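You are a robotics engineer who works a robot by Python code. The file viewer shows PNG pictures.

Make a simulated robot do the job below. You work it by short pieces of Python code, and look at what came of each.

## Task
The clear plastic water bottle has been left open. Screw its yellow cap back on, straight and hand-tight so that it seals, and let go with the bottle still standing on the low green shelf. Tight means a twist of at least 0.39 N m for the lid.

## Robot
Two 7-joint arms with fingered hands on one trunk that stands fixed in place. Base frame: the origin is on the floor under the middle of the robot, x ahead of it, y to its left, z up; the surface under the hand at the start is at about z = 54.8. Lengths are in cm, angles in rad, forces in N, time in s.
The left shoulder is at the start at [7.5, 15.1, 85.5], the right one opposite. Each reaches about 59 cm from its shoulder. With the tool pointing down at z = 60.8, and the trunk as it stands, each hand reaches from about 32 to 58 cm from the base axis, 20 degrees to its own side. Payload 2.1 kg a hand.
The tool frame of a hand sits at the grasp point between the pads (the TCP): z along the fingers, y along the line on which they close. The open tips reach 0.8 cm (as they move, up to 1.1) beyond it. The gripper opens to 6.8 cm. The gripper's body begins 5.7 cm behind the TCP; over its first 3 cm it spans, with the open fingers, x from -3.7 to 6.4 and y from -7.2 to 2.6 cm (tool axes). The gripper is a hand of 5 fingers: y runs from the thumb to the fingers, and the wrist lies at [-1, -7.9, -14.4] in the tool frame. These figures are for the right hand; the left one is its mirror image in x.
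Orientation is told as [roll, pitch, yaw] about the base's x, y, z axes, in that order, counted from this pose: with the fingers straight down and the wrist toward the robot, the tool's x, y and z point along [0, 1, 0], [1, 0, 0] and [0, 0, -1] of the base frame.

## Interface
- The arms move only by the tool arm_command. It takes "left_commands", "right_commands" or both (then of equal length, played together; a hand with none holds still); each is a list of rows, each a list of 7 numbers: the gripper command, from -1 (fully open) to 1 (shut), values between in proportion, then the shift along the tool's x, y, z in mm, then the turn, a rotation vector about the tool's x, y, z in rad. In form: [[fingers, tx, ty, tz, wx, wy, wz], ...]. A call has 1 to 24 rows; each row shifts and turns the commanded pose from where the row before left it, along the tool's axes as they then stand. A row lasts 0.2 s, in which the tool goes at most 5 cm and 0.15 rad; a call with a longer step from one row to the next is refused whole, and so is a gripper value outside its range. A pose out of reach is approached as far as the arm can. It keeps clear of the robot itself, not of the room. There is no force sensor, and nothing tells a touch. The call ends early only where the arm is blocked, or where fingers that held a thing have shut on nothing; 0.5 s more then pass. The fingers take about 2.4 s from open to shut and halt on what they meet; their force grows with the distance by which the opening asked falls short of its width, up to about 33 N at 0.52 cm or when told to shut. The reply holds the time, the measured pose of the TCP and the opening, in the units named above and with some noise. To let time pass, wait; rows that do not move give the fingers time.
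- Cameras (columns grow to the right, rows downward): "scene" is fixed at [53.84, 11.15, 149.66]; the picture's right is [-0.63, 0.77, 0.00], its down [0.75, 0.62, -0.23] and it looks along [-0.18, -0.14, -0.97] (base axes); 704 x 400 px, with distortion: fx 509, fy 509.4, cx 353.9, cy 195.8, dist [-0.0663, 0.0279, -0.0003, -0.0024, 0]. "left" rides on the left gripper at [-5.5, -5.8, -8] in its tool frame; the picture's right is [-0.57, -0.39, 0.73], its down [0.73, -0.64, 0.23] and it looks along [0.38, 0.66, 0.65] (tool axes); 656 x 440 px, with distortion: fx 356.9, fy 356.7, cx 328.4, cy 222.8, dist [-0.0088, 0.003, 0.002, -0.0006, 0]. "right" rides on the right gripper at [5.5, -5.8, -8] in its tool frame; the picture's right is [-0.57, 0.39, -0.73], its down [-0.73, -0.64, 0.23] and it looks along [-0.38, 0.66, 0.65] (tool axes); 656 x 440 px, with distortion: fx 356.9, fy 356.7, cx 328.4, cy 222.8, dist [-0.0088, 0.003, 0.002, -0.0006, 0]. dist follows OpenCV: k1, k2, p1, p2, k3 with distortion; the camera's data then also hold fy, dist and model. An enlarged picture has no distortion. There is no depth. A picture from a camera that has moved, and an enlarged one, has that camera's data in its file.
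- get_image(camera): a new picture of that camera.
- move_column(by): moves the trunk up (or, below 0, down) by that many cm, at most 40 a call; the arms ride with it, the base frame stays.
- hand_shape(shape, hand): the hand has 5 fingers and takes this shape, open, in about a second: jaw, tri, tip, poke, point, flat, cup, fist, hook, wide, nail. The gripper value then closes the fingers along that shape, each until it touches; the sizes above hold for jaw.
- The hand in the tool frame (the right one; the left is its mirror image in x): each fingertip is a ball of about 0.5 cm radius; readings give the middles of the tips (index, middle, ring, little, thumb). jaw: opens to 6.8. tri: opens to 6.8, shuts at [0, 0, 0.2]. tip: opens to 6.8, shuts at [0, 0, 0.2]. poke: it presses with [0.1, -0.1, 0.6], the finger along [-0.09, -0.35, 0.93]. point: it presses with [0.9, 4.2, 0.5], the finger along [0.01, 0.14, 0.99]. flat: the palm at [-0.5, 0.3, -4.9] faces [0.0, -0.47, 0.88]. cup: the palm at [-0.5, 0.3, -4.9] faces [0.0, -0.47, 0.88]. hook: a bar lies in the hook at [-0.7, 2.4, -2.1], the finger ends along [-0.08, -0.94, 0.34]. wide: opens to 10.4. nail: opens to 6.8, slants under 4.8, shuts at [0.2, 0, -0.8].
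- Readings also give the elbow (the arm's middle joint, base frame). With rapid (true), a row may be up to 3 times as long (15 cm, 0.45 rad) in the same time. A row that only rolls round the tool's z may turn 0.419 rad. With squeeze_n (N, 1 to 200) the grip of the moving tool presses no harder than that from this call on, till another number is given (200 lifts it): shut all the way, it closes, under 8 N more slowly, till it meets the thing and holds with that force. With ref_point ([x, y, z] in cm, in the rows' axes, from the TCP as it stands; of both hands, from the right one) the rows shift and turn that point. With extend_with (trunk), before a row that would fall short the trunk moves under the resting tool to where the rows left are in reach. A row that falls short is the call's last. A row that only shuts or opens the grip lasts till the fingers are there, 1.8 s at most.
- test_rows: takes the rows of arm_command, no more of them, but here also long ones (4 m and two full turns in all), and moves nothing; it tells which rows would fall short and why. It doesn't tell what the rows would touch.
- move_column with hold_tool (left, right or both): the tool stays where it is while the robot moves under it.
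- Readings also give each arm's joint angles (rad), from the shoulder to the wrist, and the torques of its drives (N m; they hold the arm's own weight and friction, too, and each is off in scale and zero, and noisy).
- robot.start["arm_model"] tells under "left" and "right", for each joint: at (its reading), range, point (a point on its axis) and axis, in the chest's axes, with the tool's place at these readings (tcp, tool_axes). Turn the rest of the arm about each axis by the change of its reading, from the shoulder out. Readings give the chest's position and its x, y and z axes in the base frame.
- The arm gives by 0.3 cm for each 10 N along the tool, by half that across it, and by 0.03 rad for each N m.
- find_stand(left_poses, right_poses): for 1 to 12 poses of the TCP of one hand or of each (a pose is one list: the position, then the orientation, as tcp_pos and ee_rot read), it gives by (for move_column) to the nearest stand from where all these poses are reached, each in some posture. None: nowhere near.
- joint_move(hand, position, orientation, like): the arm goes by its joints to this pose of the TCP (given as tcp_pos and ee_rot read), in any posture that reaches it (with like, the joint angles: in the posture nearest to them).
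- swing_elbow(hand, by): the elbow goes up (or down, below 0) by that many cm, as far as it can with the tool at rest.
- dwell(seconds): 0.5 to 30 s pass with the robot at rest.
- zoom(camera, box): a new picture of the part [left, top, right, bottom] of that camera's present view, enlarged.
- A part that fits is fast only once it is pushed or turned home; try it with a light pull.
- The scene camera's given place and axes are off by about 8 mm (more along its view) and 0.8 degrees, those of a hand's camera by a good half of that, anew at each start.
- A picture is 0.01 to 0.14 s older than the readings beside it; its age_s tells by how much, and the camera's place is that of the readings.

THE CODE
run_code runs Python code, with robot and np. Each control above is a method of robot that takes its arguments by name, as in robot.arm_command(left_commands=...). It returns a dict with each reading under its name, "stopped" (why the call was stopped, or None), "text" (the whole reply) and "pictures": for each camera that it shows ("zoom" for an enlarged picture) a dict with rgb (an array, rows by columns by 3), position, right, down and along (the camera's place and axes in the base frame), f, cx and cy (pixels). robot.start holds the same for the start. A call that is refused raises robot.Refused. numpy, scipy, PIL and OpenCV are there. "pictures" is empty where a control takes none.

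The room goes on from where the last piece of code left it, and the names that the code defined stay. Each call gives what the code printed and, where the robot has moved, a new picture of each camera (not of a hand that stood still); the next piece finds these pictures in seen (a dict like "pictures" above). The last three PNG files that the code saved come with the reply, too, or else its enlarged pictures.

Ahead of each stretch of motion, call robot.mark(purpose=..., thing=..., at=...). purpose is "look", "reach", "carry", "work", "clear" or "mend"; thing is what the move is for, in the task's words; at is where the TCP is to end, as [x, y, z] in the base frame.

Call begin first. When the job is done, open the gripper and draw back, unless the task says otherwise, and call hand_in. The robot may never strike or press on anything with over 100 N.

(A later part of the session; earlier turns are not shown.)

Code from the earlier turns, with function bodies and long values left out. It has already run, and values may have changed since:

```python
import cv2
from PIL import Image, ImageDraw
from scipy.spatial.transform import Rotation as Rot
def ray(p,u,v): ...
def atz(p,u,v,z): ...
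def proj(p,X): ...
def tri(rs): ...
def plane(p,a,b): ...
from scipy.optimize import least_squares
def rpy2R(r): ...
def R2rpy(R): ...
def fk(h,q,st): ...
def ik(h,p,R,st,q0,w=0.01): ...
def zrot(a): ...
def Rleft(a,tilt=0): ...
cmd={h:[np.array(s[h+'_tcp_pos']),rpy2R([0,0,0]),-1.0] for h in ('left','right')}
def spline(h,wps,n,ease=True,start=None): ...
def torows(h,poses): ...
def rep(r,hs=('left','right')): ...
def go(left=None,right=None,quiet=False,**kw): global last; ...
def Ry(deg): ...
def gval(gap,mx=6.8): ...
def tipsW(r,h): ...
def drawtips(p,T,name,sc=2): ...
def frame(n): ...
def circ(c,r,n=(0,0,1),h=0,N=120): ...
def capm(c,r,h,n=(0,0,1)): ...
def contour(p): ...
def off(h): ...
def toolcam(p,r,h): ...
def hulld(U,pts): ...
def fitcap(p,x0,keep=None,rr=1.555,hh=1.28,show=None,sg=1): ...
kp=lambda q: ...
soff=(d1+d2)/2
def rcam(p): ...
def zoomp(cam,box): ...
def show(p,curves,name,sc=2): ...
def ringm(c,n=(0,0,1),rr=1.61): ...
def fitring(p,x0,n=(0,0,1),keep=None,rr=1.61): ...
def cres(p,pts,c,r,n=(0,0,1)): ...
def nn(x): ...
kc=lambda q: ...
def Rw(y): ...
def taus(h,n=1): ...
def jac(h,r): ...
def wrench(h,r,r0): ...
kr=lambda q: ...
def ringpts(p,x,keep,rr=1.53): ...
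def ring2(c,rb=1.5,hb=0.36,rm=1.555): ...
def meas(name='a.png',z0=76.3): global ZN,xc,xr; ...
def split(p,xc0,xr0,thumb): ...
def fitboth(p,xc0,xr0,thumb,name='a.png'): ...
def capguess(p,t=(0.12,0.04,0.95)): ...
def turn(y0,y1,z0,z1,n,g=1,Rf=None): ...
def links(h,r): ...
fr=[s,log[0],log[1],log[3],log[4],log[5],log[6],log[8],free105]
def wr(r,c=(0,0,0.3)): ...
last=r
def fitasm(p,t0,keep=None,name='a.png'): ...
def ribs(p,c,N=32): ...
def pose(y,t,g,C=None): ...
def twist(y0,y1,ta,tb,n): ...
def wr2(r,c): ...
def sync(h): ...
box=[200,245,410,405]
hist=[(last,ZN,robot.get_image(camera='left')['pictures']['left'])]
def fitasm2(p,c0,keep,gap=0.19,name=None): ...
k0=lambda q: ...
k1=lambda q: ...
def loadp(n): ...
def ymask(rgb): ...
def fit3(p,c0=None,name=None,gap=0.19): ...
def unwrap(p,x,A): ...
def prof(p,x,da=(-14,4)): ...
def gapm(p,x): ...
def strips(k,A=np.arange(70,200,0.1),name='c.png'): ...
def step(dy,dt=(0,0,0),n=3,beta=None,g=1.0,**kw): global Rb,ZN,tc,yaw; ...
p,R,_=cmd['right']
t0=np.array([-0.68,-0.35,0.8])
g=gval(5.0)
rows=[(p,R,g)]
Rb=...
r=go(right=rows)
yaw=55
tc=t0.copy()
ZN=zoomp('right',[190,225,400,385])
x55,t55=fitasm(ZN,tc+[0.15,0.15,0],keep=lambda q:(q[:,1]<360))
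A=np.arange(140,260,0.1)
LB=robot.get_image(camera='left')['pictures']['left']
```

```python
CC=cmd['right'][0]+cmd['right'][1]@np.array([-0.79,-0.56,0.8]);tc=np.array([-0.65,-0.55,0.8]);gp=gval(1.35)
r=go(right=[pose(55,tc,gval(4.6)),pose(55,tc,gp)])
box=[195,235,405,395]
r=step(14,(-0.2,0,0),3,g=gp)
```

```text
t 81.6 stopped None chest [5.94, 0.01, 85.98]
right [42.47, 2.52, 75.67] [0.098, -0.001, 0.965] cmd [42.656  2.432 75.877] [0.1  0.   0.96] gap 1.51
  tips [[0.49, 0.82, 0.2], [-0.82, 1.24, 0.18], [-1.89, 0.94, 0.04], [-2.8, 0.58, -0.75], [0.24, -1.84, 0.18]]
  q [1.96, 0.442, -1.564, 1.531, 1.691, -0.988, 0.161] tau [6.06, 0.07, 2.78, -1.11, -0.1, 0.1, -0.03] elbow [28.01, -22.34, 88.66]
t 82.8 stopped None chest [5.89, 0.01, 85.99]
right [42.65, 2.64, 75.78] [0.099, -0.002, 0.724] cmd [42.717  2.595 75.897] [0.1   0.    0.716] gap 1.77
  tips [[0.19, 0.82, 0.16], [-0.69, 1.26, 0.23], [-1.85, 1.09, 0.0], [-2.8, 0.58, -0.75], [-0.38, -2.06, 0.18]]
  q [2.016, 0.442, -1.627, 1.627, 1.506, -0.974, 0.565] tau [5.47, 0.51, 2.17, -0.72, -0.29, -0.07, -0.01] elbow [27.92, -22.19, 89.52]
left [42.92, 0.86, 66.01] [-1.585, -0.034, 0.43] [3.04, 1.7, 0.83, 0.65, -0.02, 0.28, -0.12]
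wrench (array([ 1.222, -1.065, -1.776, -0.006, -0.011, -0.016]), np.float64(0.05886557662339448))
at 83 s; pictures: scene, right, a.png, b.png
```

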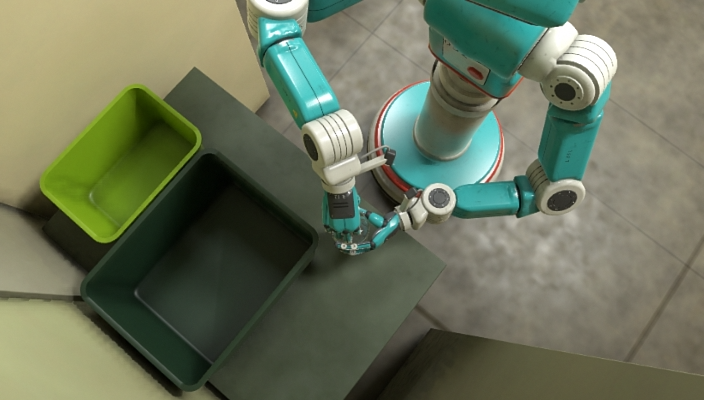

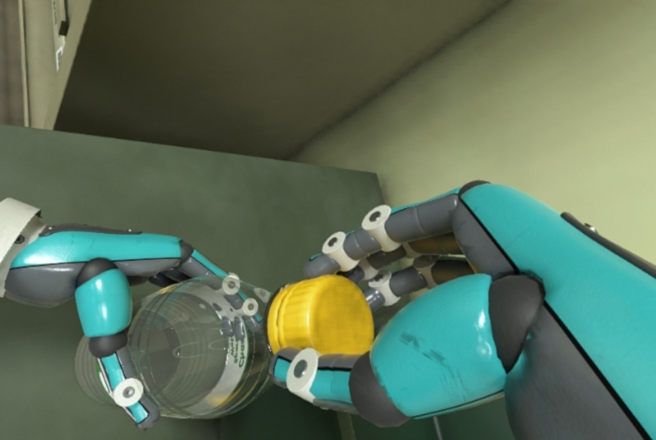

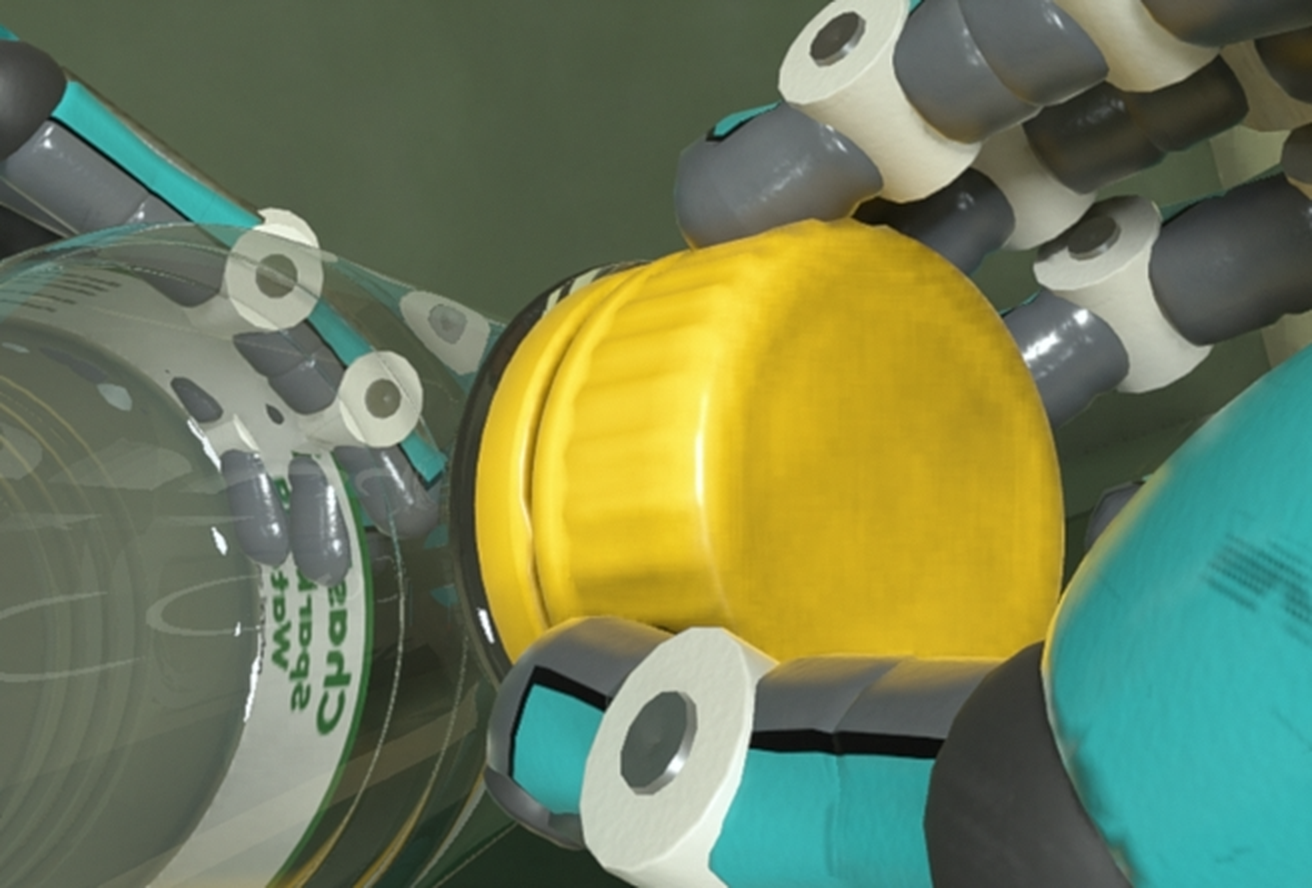

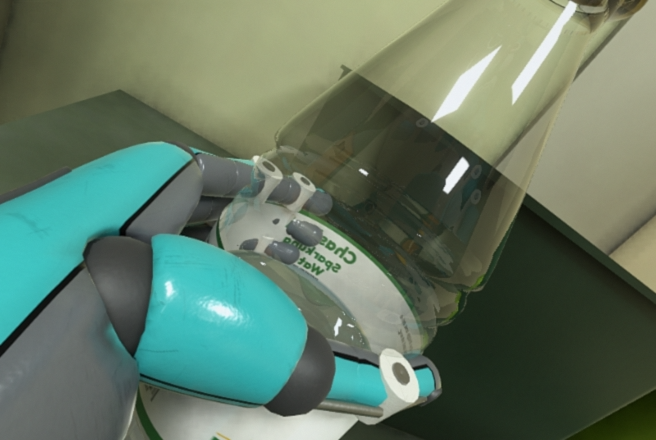

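```python
print(tc)
r=step(16,(-0.6,0.08,-0.22),5,beta=0.25,g=gp)
```

```text
[-0.85 -0.55  0.8 ]
t 84.3 stopped None chest [5.9, -0.01, 85.96]
right [42.63, 3.1, 75.82] [0.25, -0.012, 0.441] cmd [42.697  2.998 75.937] [0.25  0.    0.436] gap 1.15
  tips [[0.35, -0.2, -0.16], [-0.86, 0.82, 0.26], [-1.74, 1.01, -0.01], [-2.99, 0.46, -0.85], [0.47, -0.5, -0.06]]
  q [2.03, 0.463, -1.663, 1.702, 1.384, -0.942, 0.995] tau [5.62, 0.61, 1.92, -0.87, 0.04, -0.43, -0.03] elbow [27.39, -22.72, 89.55]
left [42.85, 0.86, 65.92] [-1.582, -0.035, 0.429] [3.08, 2.38, 1.85, 0.05, 0.15, 0.92, 0.14]
wrench (array([-1.571, -3.696, -0.787,  0.002,  0.027,  0.011]), np.float64(0.06579591914000041))
at 84 s; pictures: scene, right, a.png, b.png
```

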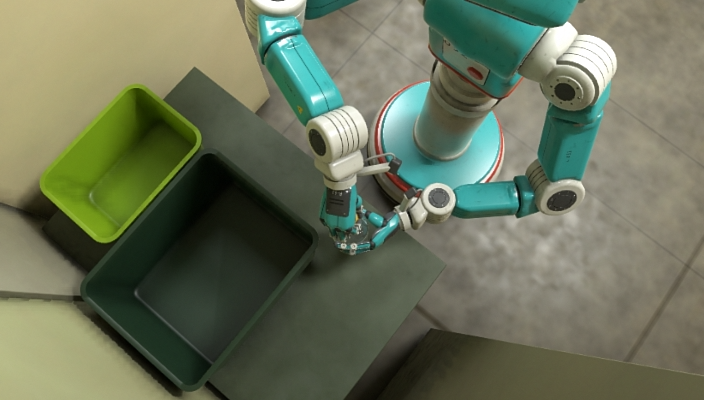

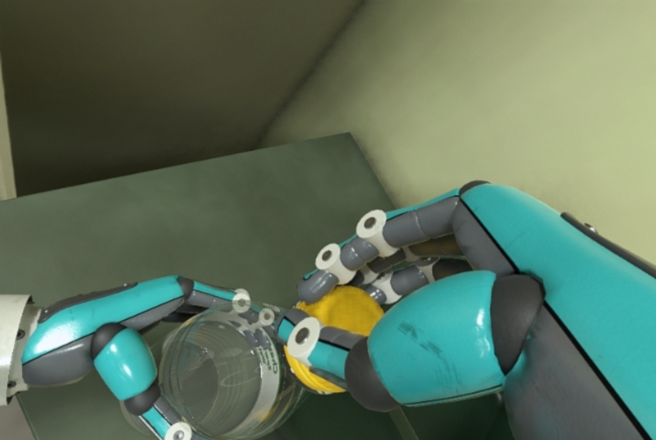

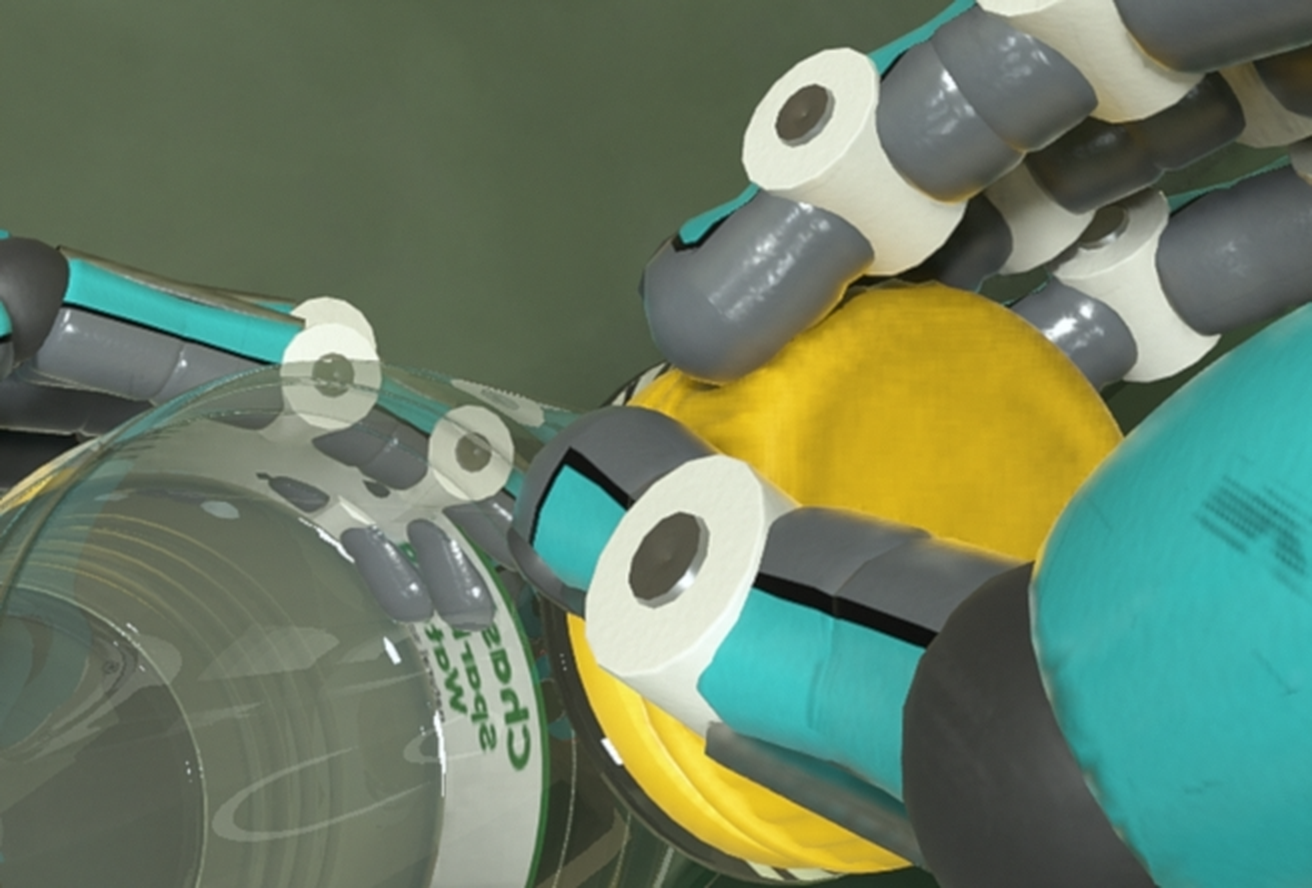

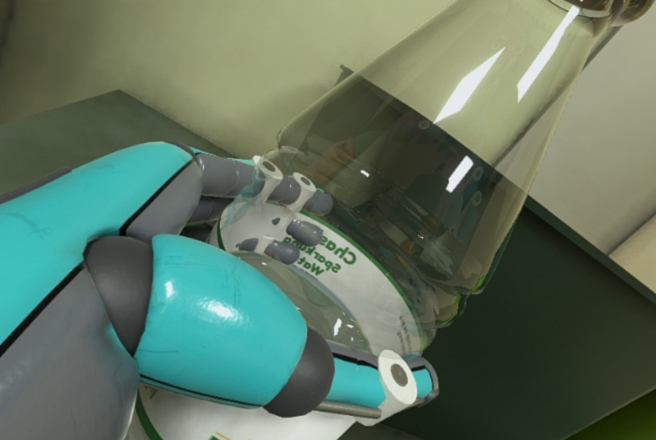

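```python
def pose2(y,b,m,g):
    R=Ry(y)@Rot.from_rotvec([0,b,0]).as_matrix();return (CC+[0,0,0.63]-R@np.array(m,float),R,g)
BT=1.3
rows=spline('right',[pose2(24,0.3,[-1.2,-0.5,2.0],0.3)],4)
rows+=spline('right',[pose2(5,BT,[0,-0.15,3.0],-1)],10,start=rows[-1])
ext=[pose2(y,BT,[0,-0.15,0],1) for y in (5,-15,-35,-55)]
t=robot.test_rows(right_commands=torows('right',rows+ext))['text'];print(t)
q=np.array(last['right_joint angles'])
for P in rows[3::3]+ext:
    q,e=ik('right',P[0],P[1],last,q);pts=fk('right',q,last)[2];print(round(e,2),q,'elbow',pts[3],'wrist',pts[5],pts[6])
```

```text
every row is in reach
right fingertips at the last pose, as now bent (base frame): [[42.8, 1.7, 76.0], [43.3, 0.9, 74.8], [43.0, 0.5, 73.9], [41.9, 0.3, 73.0], [42.6, 2.0, 76.1]]
0.0 [ 2.041  0.479 -1.616  1.63   1.491 -0.965  0.915] elbow [ 27.441 -22.955  89.922] wrist [37.912 -5.605 91.362] [40.405 -3.072 87.159]
0.0 [ 1.928  0.629 -1.57   1.712  1.504 -0.781  1.   ] elbow [ 26.41  -25.929  87.606] wrist [38.031 -9.317 88.918] [40.5   -5.982 85.302]
0.0 [ 1.748  0.79  -1.517  1.786  1.551 -0.493  1.077] elbow [ 24.507 -28.865  84.432] wrist [ 37.626 -13.353  84.614] [40.225 -9.216 82.081]
0.0 [ 1.526  0.88  -1.43   1.817  1.695 -0.222  1.034] elbow [ 22.652 -30.362  81.278] wrist [ 36.711 -15.751  80.015] [ 39.587 -11.257  78.664]
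0.0 [ 1.348  0.771 -1.262  1.82   1.264 -0.266  1.382] elbow [ 23.184 -28.613  78.33 ] wrist [ 36.292 -13.094  78.541] [39.218 -8.584 77.362]
0.0 [ 0.899  0.566 -0.79   2.075  0.355 -0.773  1.945] elbow [ 20.553 -25.317  71.165] wrist [31.639 -9.974 78.543] [35.932 -6.74  77.362]
0.0 [ 0.777  0.332 -0.786  2.172 -0.166 -1.169  2.126] elbow [ 19.644 -20.555  68.097] wrist [28.334 -5.453 78.544] [33.475 -3.883 77.362]
0.0 [ 0.764  0.1   -0.889  2.089 -0.606 -1.485  2.232] elbow [ 19.584 -15.34   67.232] wrist [26.776 -0.074 78.544] [32.143 -0.358 77.362]
at 84 s; pictures: scene
```

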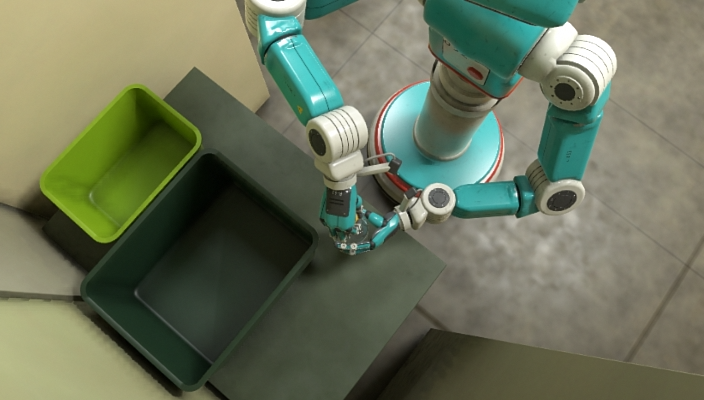

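```python
robot.mark(purpose='mend',thing='yellow cap',at=[42.9,1.7,75.7])
rows=spline('right',[pose2(24,0.3,[-1.4,-0.5,2.0],0.1)],4)
rows+=spline('right',[pose2(10,BT,[0,-0.15,3.0],-1)],10,start=rows[-1])
r=go(right=rows)
r=robot.hand_shape(shape='tri',hand='right');last=r;rep(r);freeS=r
ZN=zoomp('right',[150,225,350,385])
xS,tS=fitasm(ZN,[-0.6,-0.1,3.2],keep=lambda q:q[:,1]<440)
```

```text
t 88.3 stopped None chest [5.93, -0.04, 85.98]
right [43.57, -1.03, 76.43] [1.301, -0.001, 0.176] cmd [43.454 -1.164 76.449] [1.3   0.    0.175] gap 6.78
  tips [[0.37, 3.73, 0.36], [-0.74, 3.82, 0.31], [-1.82, 3.92, 0.07], [-2.84, 3.69, -1.21], [0.03, -3.86, 0.06]]
  q [1.379, 0.85, -1.243, 1.752, 2.028, -0.34, 0.637] tau [5.85, 1.22, 2.61, 0.69, -0.03, 0.27, 0.03] elbow [22.34, -29.96, 79.47]
t 89.2 stopped None chest [5.93, -0.04, 85.98]
left [42.8, 0.9, 66.07] [-1.582, -0.035, 0.431] cmd [42.839  1.023 66.055] [-1.585 -0.036  0.432] gap 5.49
  tips [[-0.34, 3.4, 0.37], [0.8, 2.83, 0.37], [1.85, 2.76, 0.1], [2.97, 3.3, -0.99], [-0.08, -3.24, 0.19]]
  q [0.525, 0.525, -0.834, 1.766, 1.981, 0.321, 0.115] tau [4.02, 1.27, 1.18, 1.87, -0.1, 0.13, 0.02] elbow [14.41, 24.5, 67.07]
right [43.56, -1.04, 76.43] [1.301, -0.003, 0.178] cmd [43.454 -1.164 76.449] [1.3   0.    0.175] gap 6.58
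  tips [[0.6, 3.7, 0.13], [-0.63, 3.84, 0.37], [-1.59, -0.45, -3.28], [-2.39, -0.63, -3.61], [0.03, -3.86, 0.06]]
  q [1.377, 0.85, -1.243, 1.752, 2.028, -0.342, 0.637] tau [5.33, 0.83, 2.77, 0.35, 0.02, 0.23, -0.03] elbow [22.34, -29.96, 79.47]
cap [43.167  2.296 74.5    0.352] in tool [-0.763  0.337  3.818] 6.01854967799882
at 89 s; pictures: scene, right, a.png
```

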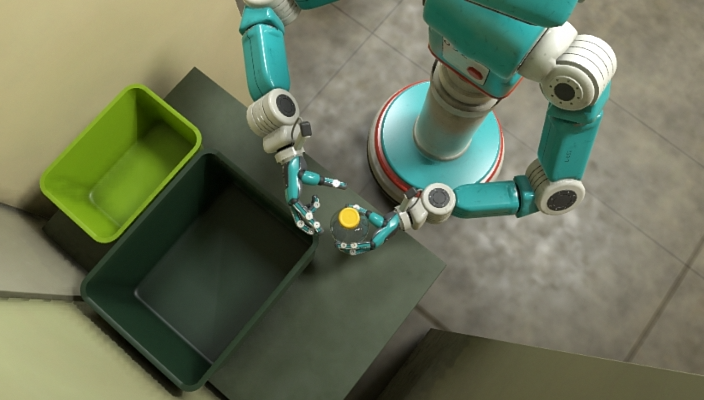

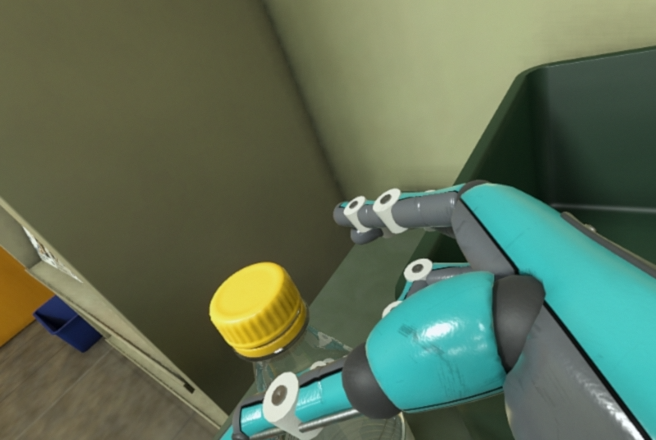

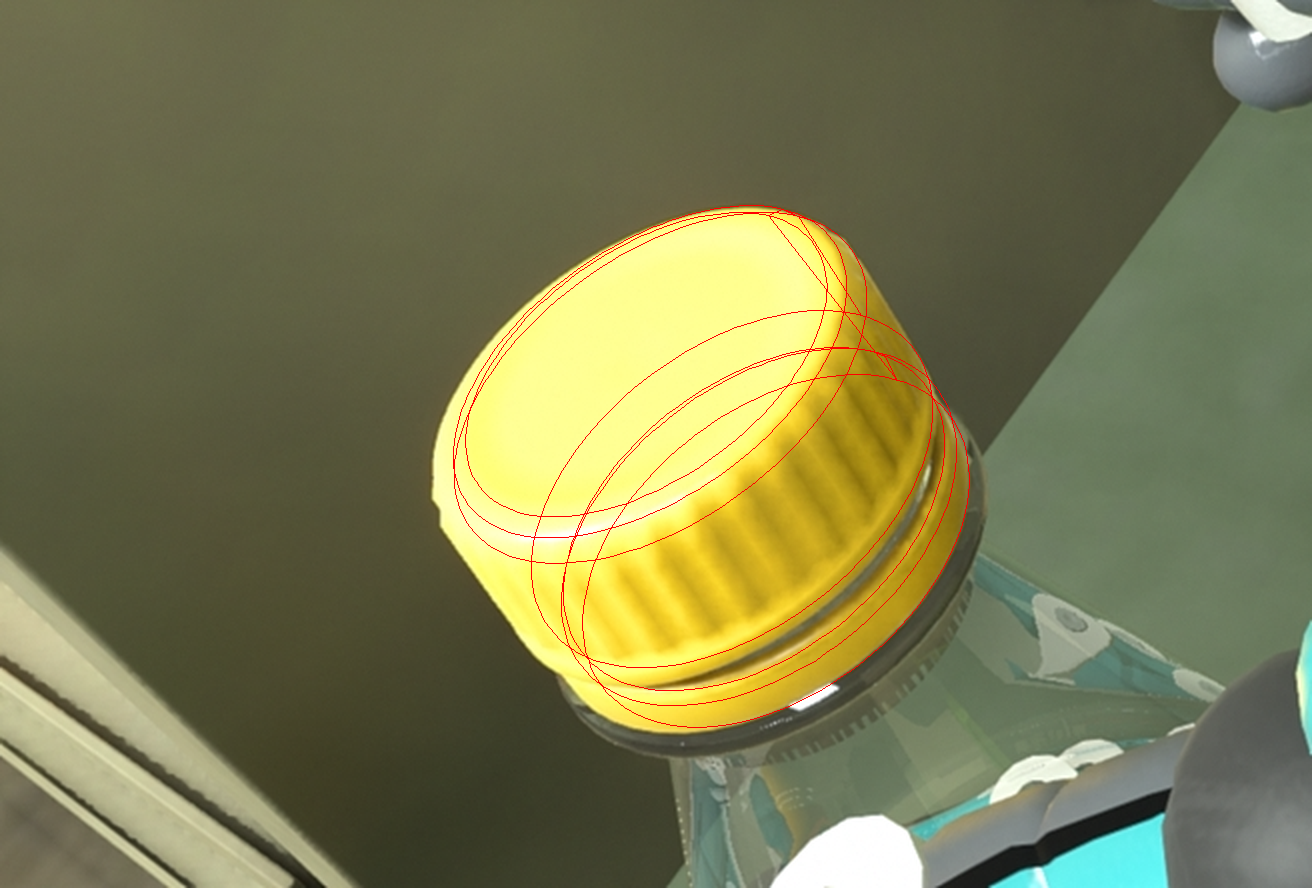

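```python
def ymask(rgb):
    a=rgb.astype(float);m=(np.minimum(a[...,0],a[...,1]*1.3)-a[...,2]>62)&(a[...,0]>=a[...,1]-3)&(a[...,0]>100)|((a[...,0]>235)&(a[...,0]-a[...,2]>35))
    return cv2.morphologyEx(m.astype('uint8'),cv2.MORPH_OPEN,np.ones((5,5),'uint8'))>0
xS,tS=fitasm(ZN,[-0.6,-0.1,3.2],keep=lambda q:q[:,1]<440)
ZS=zoomp('scene',[290,170,380,245]);drawtips(ZS,tipsW(last,'right')-soff,'b.png');print(tipsW(last,'right'))
sbox=[322,190,378,246]
ZC0=zoomp('scene',sbox);Image.fromarray(ZC0['rgb']).resize((1408,794),Image.LANCZOS).save('c.png')
q=contour(ZC0);print(atz(ZC0,(q[:,0].min()+q[:,0].max())/2,q[:,1].min()+(q[:,0].max()-q[:,0].min())/2,76.1)+soff)
```

```text
cap [42.878  1.794 74.904  0.139] in tool [-0.492 -0.035  3.281] 0.592745161177632
[[47.149 -0.104 76.985]
 [47.308 -0.174 75.736]
 [43.754 -4.648 75.77 ]
 [43.673 -5.202 75.087]
 [39.749 -1.659 76.431]]
[42.721  1.885 76.1  ]
at 89 s; pictures: a.png, b.png, c.png
```

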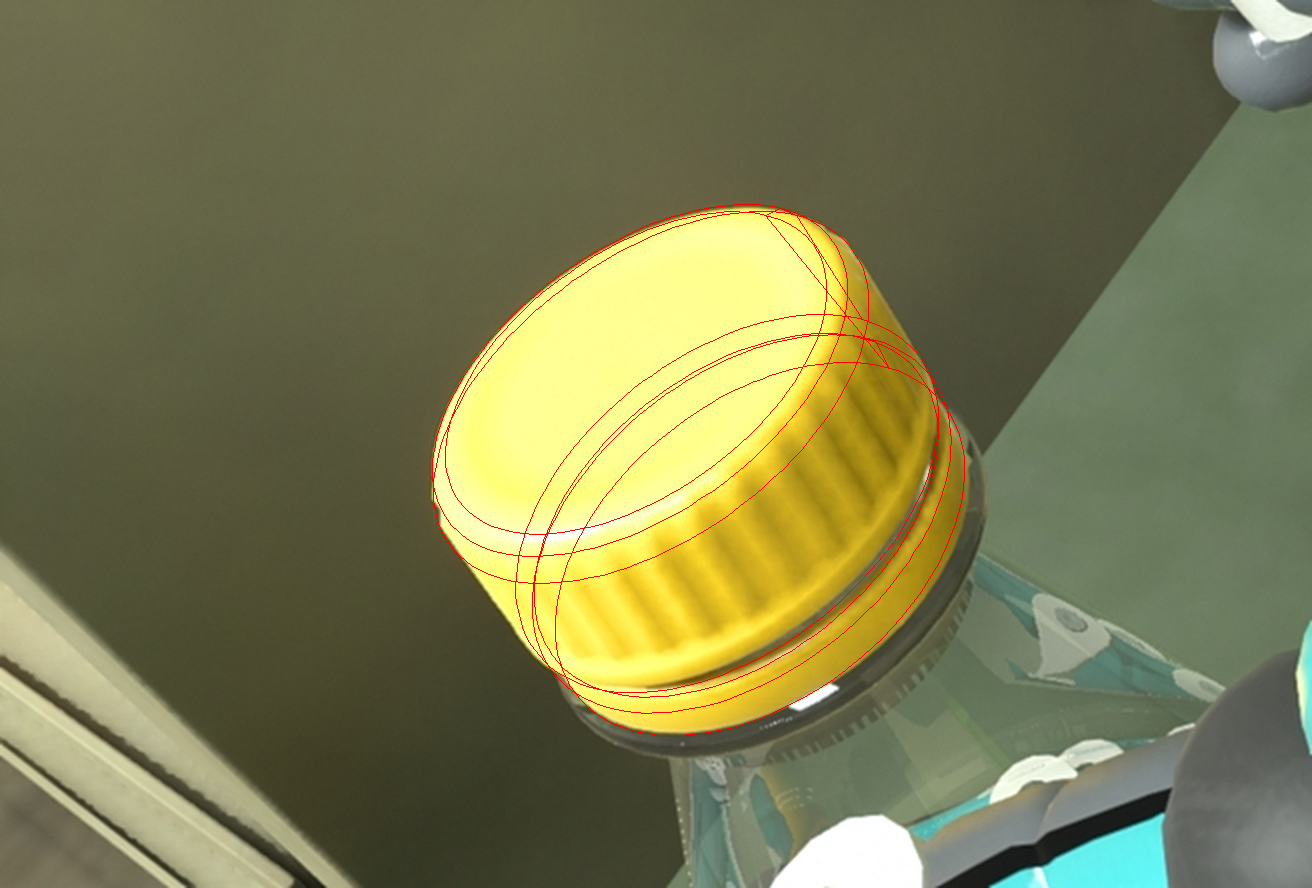

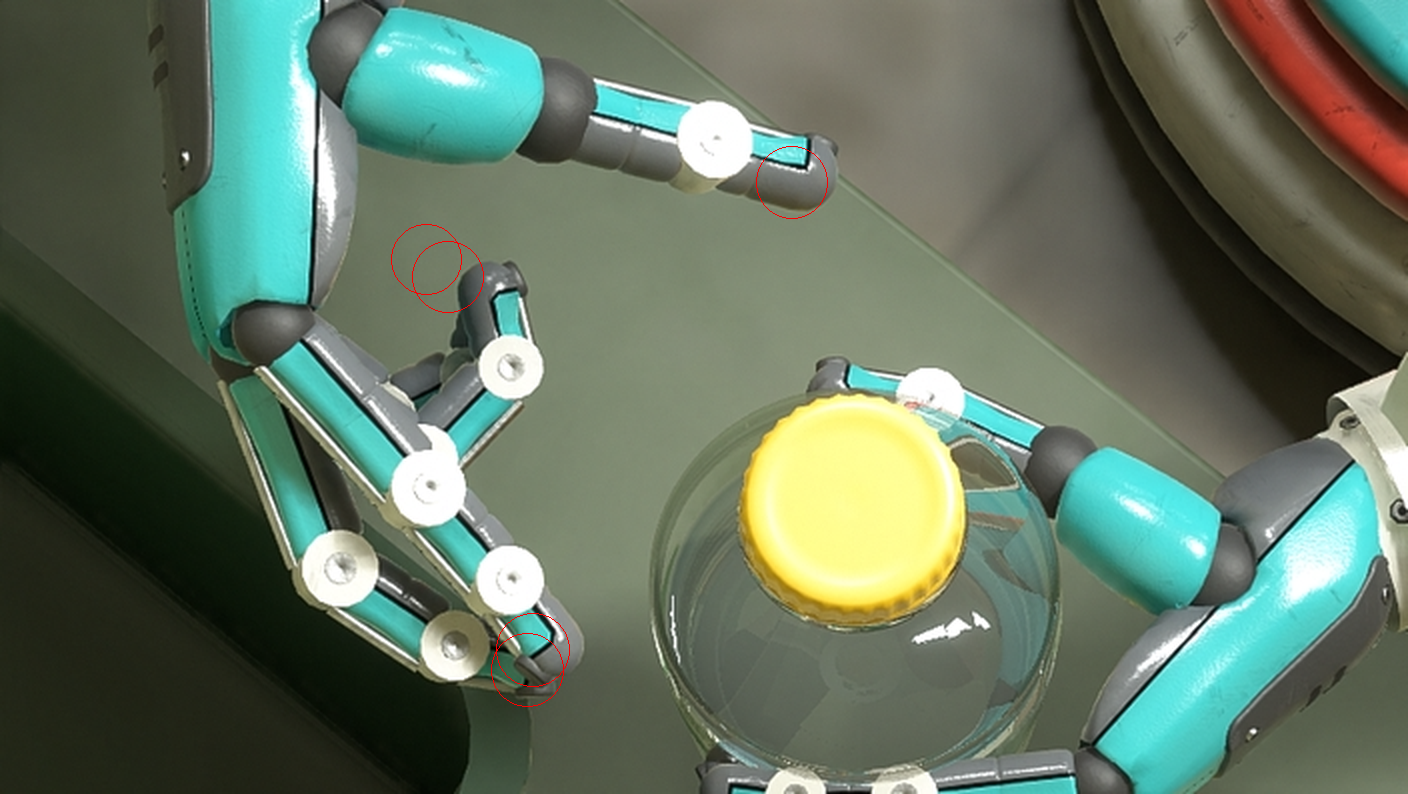

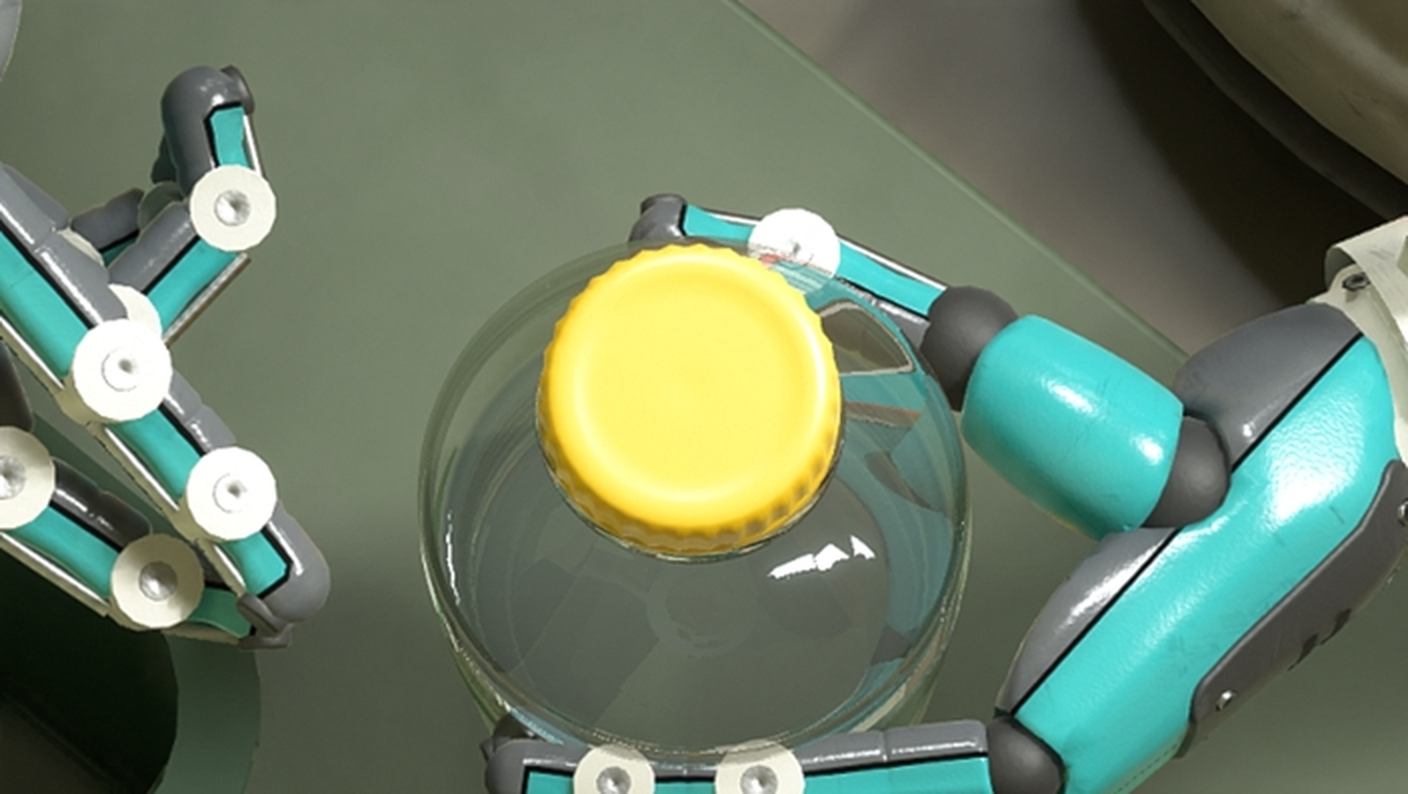

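```python
CC=cmd['right'][0]+cmd['right'][1]@np.array([-0.61,-0.155,3.28])
m=np.array([-0.08,-0.2,0.15]);yaw=10
robot.mark(purpose='work',thing='yellow cap',at=[float(v) for v in pose2(-10,BT,m,1)[0]])
rows=spline('right',[pose2(10,BT,m,gval(4.8))],4)+[pose2(10,BT,m,1.0)]
H=[]
def look2(r):
    Zs=zoomp('scene',sbox);Zr=zoomp('right',[215,215,405,375]);Lp=robot.get_image(camera='left')['pictures']['left'];H.append((r,Zs,Zr,Lp))
    Image.fromarray(Zs['rgb']).resize((1408,794),Image.LANCZOS).save('a.png');Image.fromarray(Zr['rgb']).resize((1312,888),Image.LANCZOS).save('b.png')
    print('left',r['left_tcp_pos'],r['left_ee_rot'],r['left_joint torques']);print('wrench',wr2(r,m))
r=go(right=rows,squeeze_n=200);look2(r)
```

```text
t 92.9 stopped None chest [5.96, -0.03, 85.98]
right [43.01, 1.7, 75.74] [1.299, 0.001, 0.174] cmd [43.     1.674 75.731] [1.3   0.    0.175] gap 1.94
  tips [[0.58, 1.1, 0.16], [-0.56, 0.86, 0.05], [-1.62, -0.5, -4.24], [-2.39, -0.48, -4.59], [-0.06, -2.2, 0.2]]
  q [1.48, 0.789, -1.417, 1.775, 1.868, -0.204, 0.84] tau [8.84, 0.35, 5.21, 1.09, 0.19, 1.46, 0.12] elbow [23.72, -28.79, 80.18]
left [42.89, 0.94, 66.01] [-1.583, -0.042, 0.434] [2.27, 2.21, -0.08, 0.64, 0.23, -0.02, 0.01]
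wrench (array([ 2.448,  0.917,  7.455, -0.031, -0.109,  0.301]), np.float64(0.3403026710800664))
at 93 s; pictures: scene, right, a.png, b.png
```

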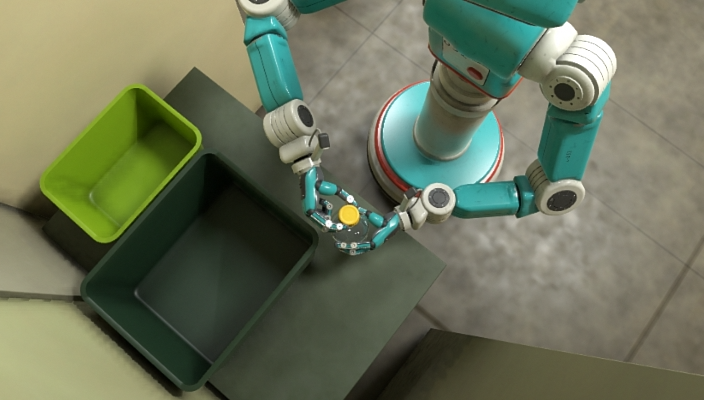

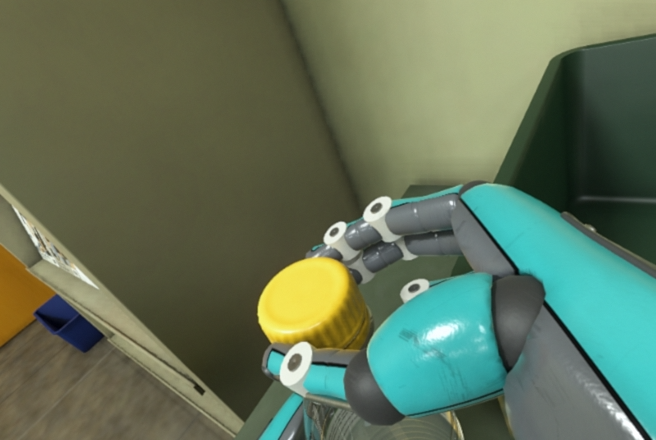

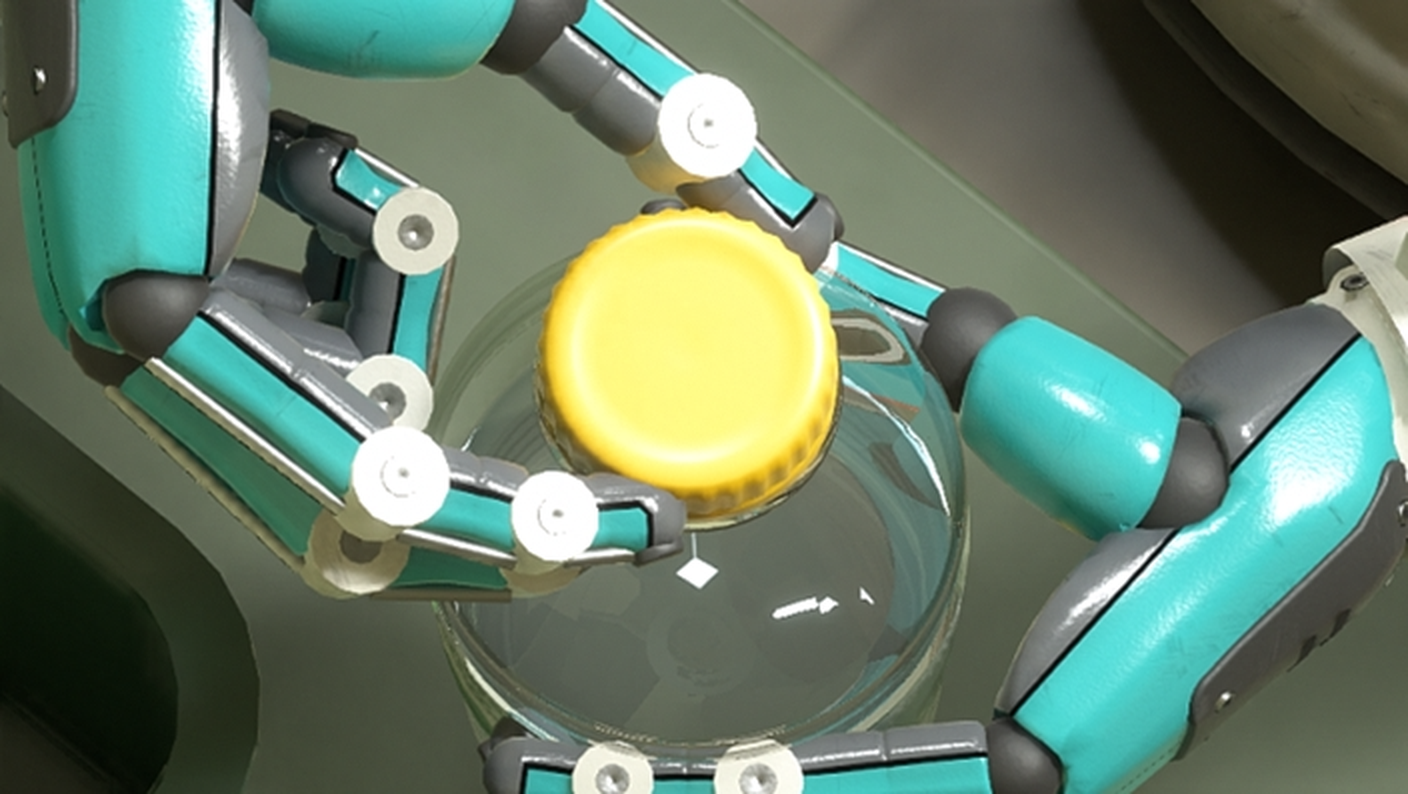

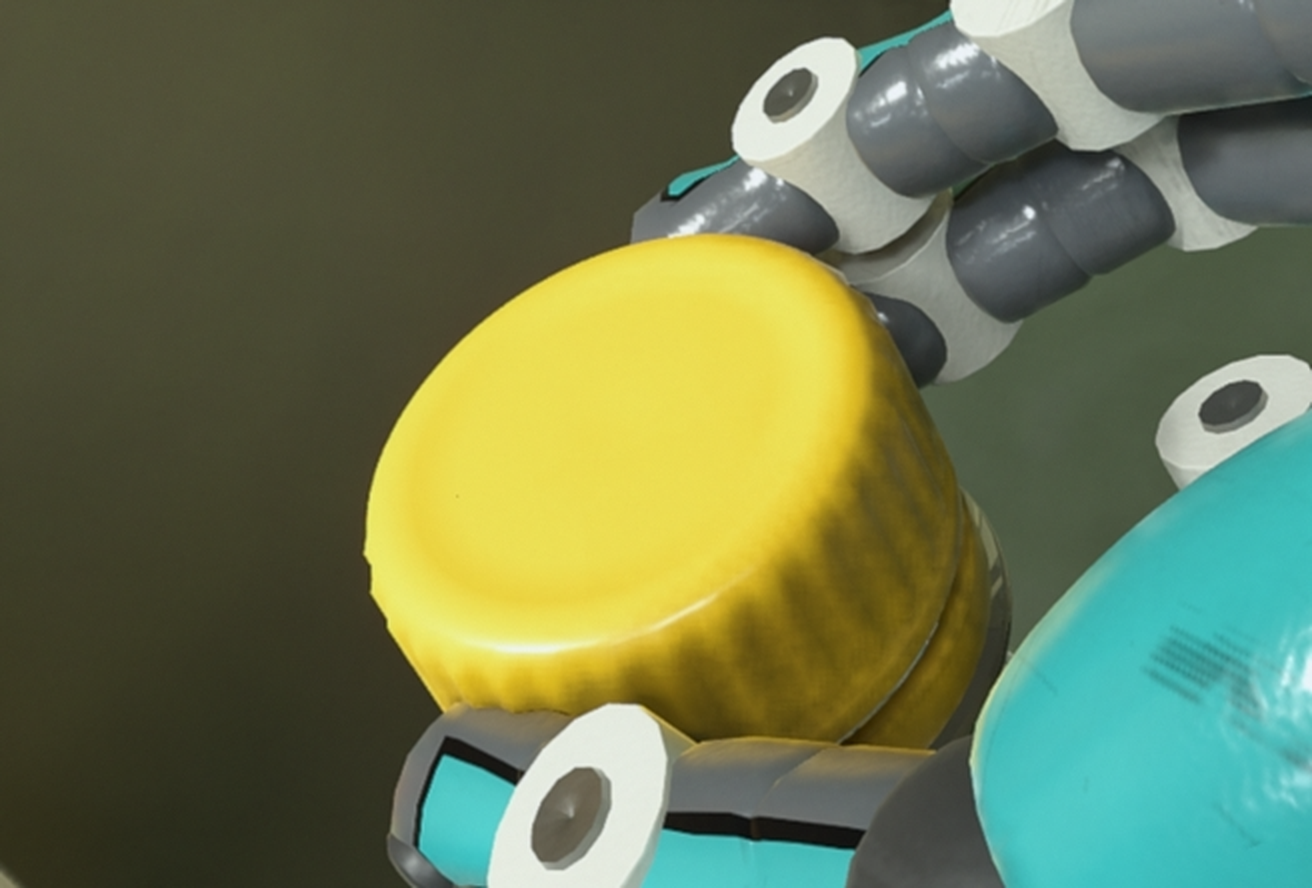

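```python
Zr=H[-1][2]
x,t=fitasm(Zr,[-0.5,-0.3,0.3],keep=lambda q:(q[:,1]<348)|((q[:,0]>470)&(q[:,1]<370)))
d=np.array([np.sin(BT),0,-np.cos(BT)]);tt=t-[0.12,0.12,0]
for P in np.array(last['right_fingertips'])[[0,1,4]]:
    v=P-tt;print('h',v@d,'r',np.linalg.norm(v-(v@d)*d))
drawtips(Zr,tipsW(last,'right'),'b.png')
```

```text
cap [42.805  1.992 74.723 -1.193] in tool [-0.803 -0.102  0.655] 2.7980732878625183
h 1.5806708599903332 r 1.3241016194023523
h 0.5116393997634376 r 1.186122337982254
h 0.9532936681783462 r 1.9889089618819822
at 93 s; pictures: a.png, b.png
```

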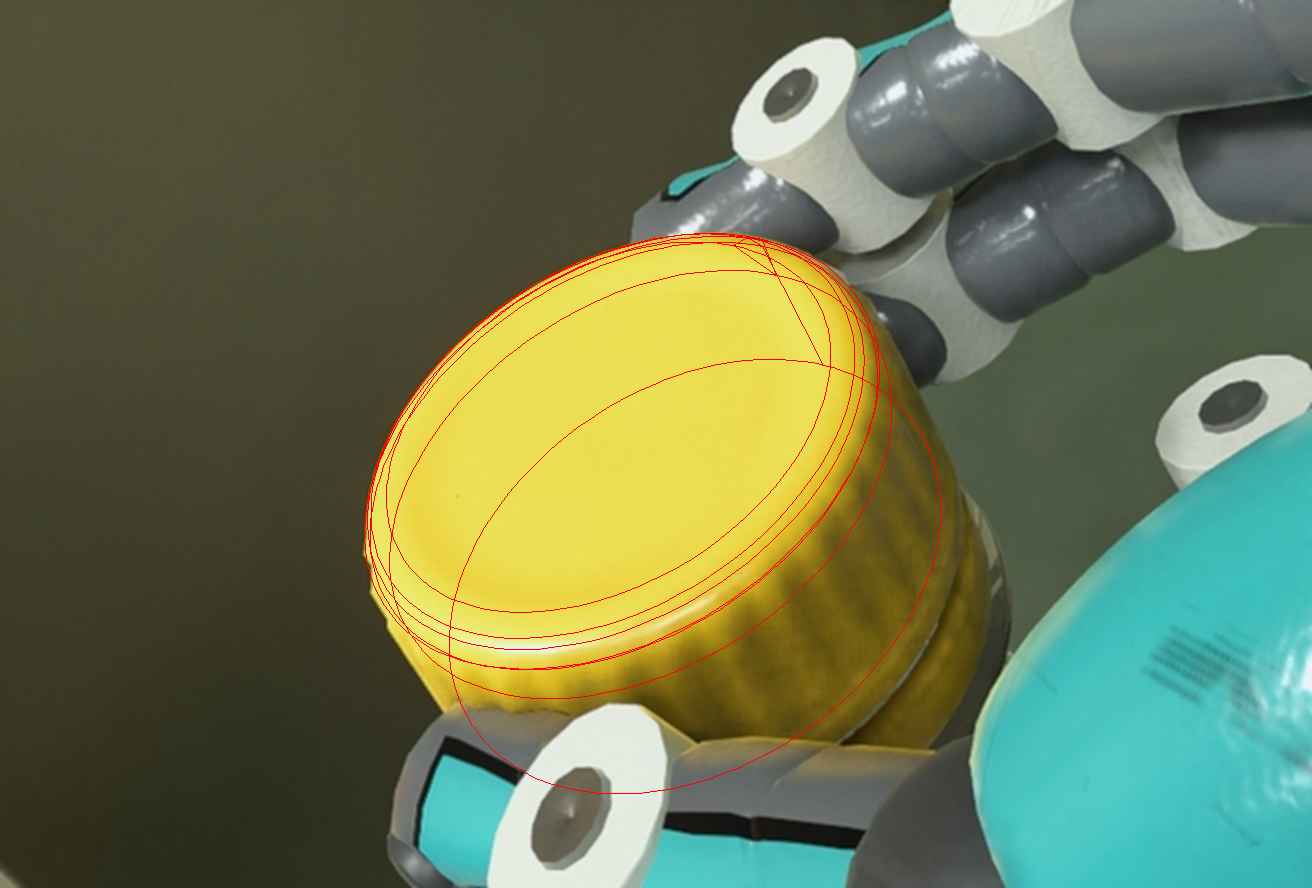

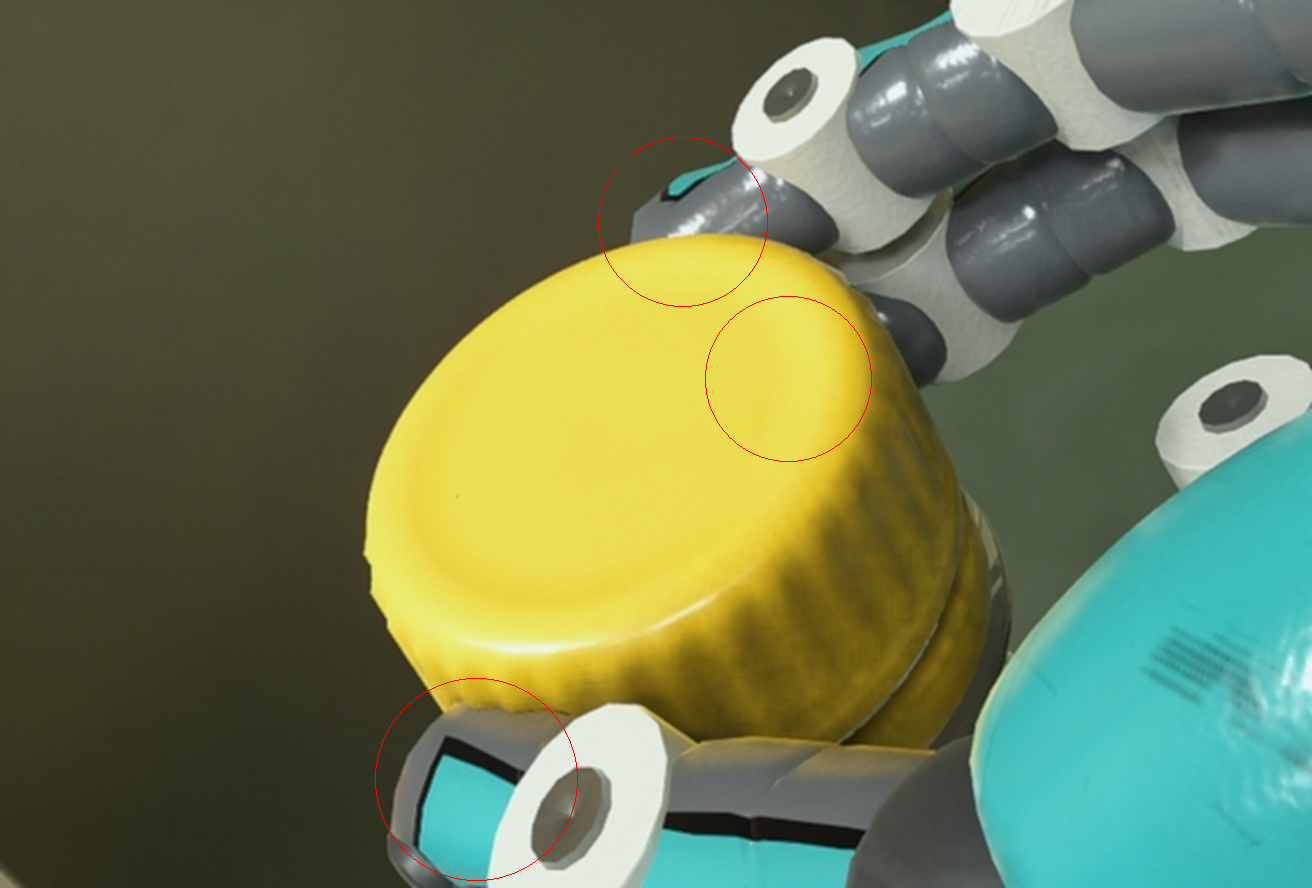

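```python
sil=np.array([(366,540),(372,595),(440,705),(400,425),(480,328),(600,257),(720,235),(820,258),(865,297),(915,385),(955,480),(961,550),(940,620),(900,690),(850,735)])/2
f=lambda x:hulld(proj(rcam(Zr),capm(x[:3],1.555,1.28,d+[0,x[3],x[4]])),sil)
o=least_squares(f,[-0.5,-0.3,0.3,0,0]);print(o.x,o.fun)
show(rcam(Zr),[capm(o.x[:3],1.555,1.28,d+[0,o.x[3],o.x[4]])],'a.png')
for b_ in ([0,0,0],[0.12,0.12,0]):
  for P in np.array(last['right_fingertips'])[[0,1,4]]:
    v=P-(o.x[:3]-b_);print('h',round(v@d,2),'r',round(np.linalg.norm(v-(v@d)*d),2))
```

```text
[-0.631 -0.381  0.256 -0.01   0.003] [ 0.183 -0.196  0.541 -0.958  0.079  0.053 -0.376  1.695 -0.258  0.505
 -1.384 -0.274 -0.329  1.405 -0.764]
h 1.19 r 1.5
h 0.12 r 1.25
h 0.57 r 1.82
h 1.31 r 1.62
h 0.24 r 1.37
h 0.68 r 1.7
at 93 s; pictures: a.png
```

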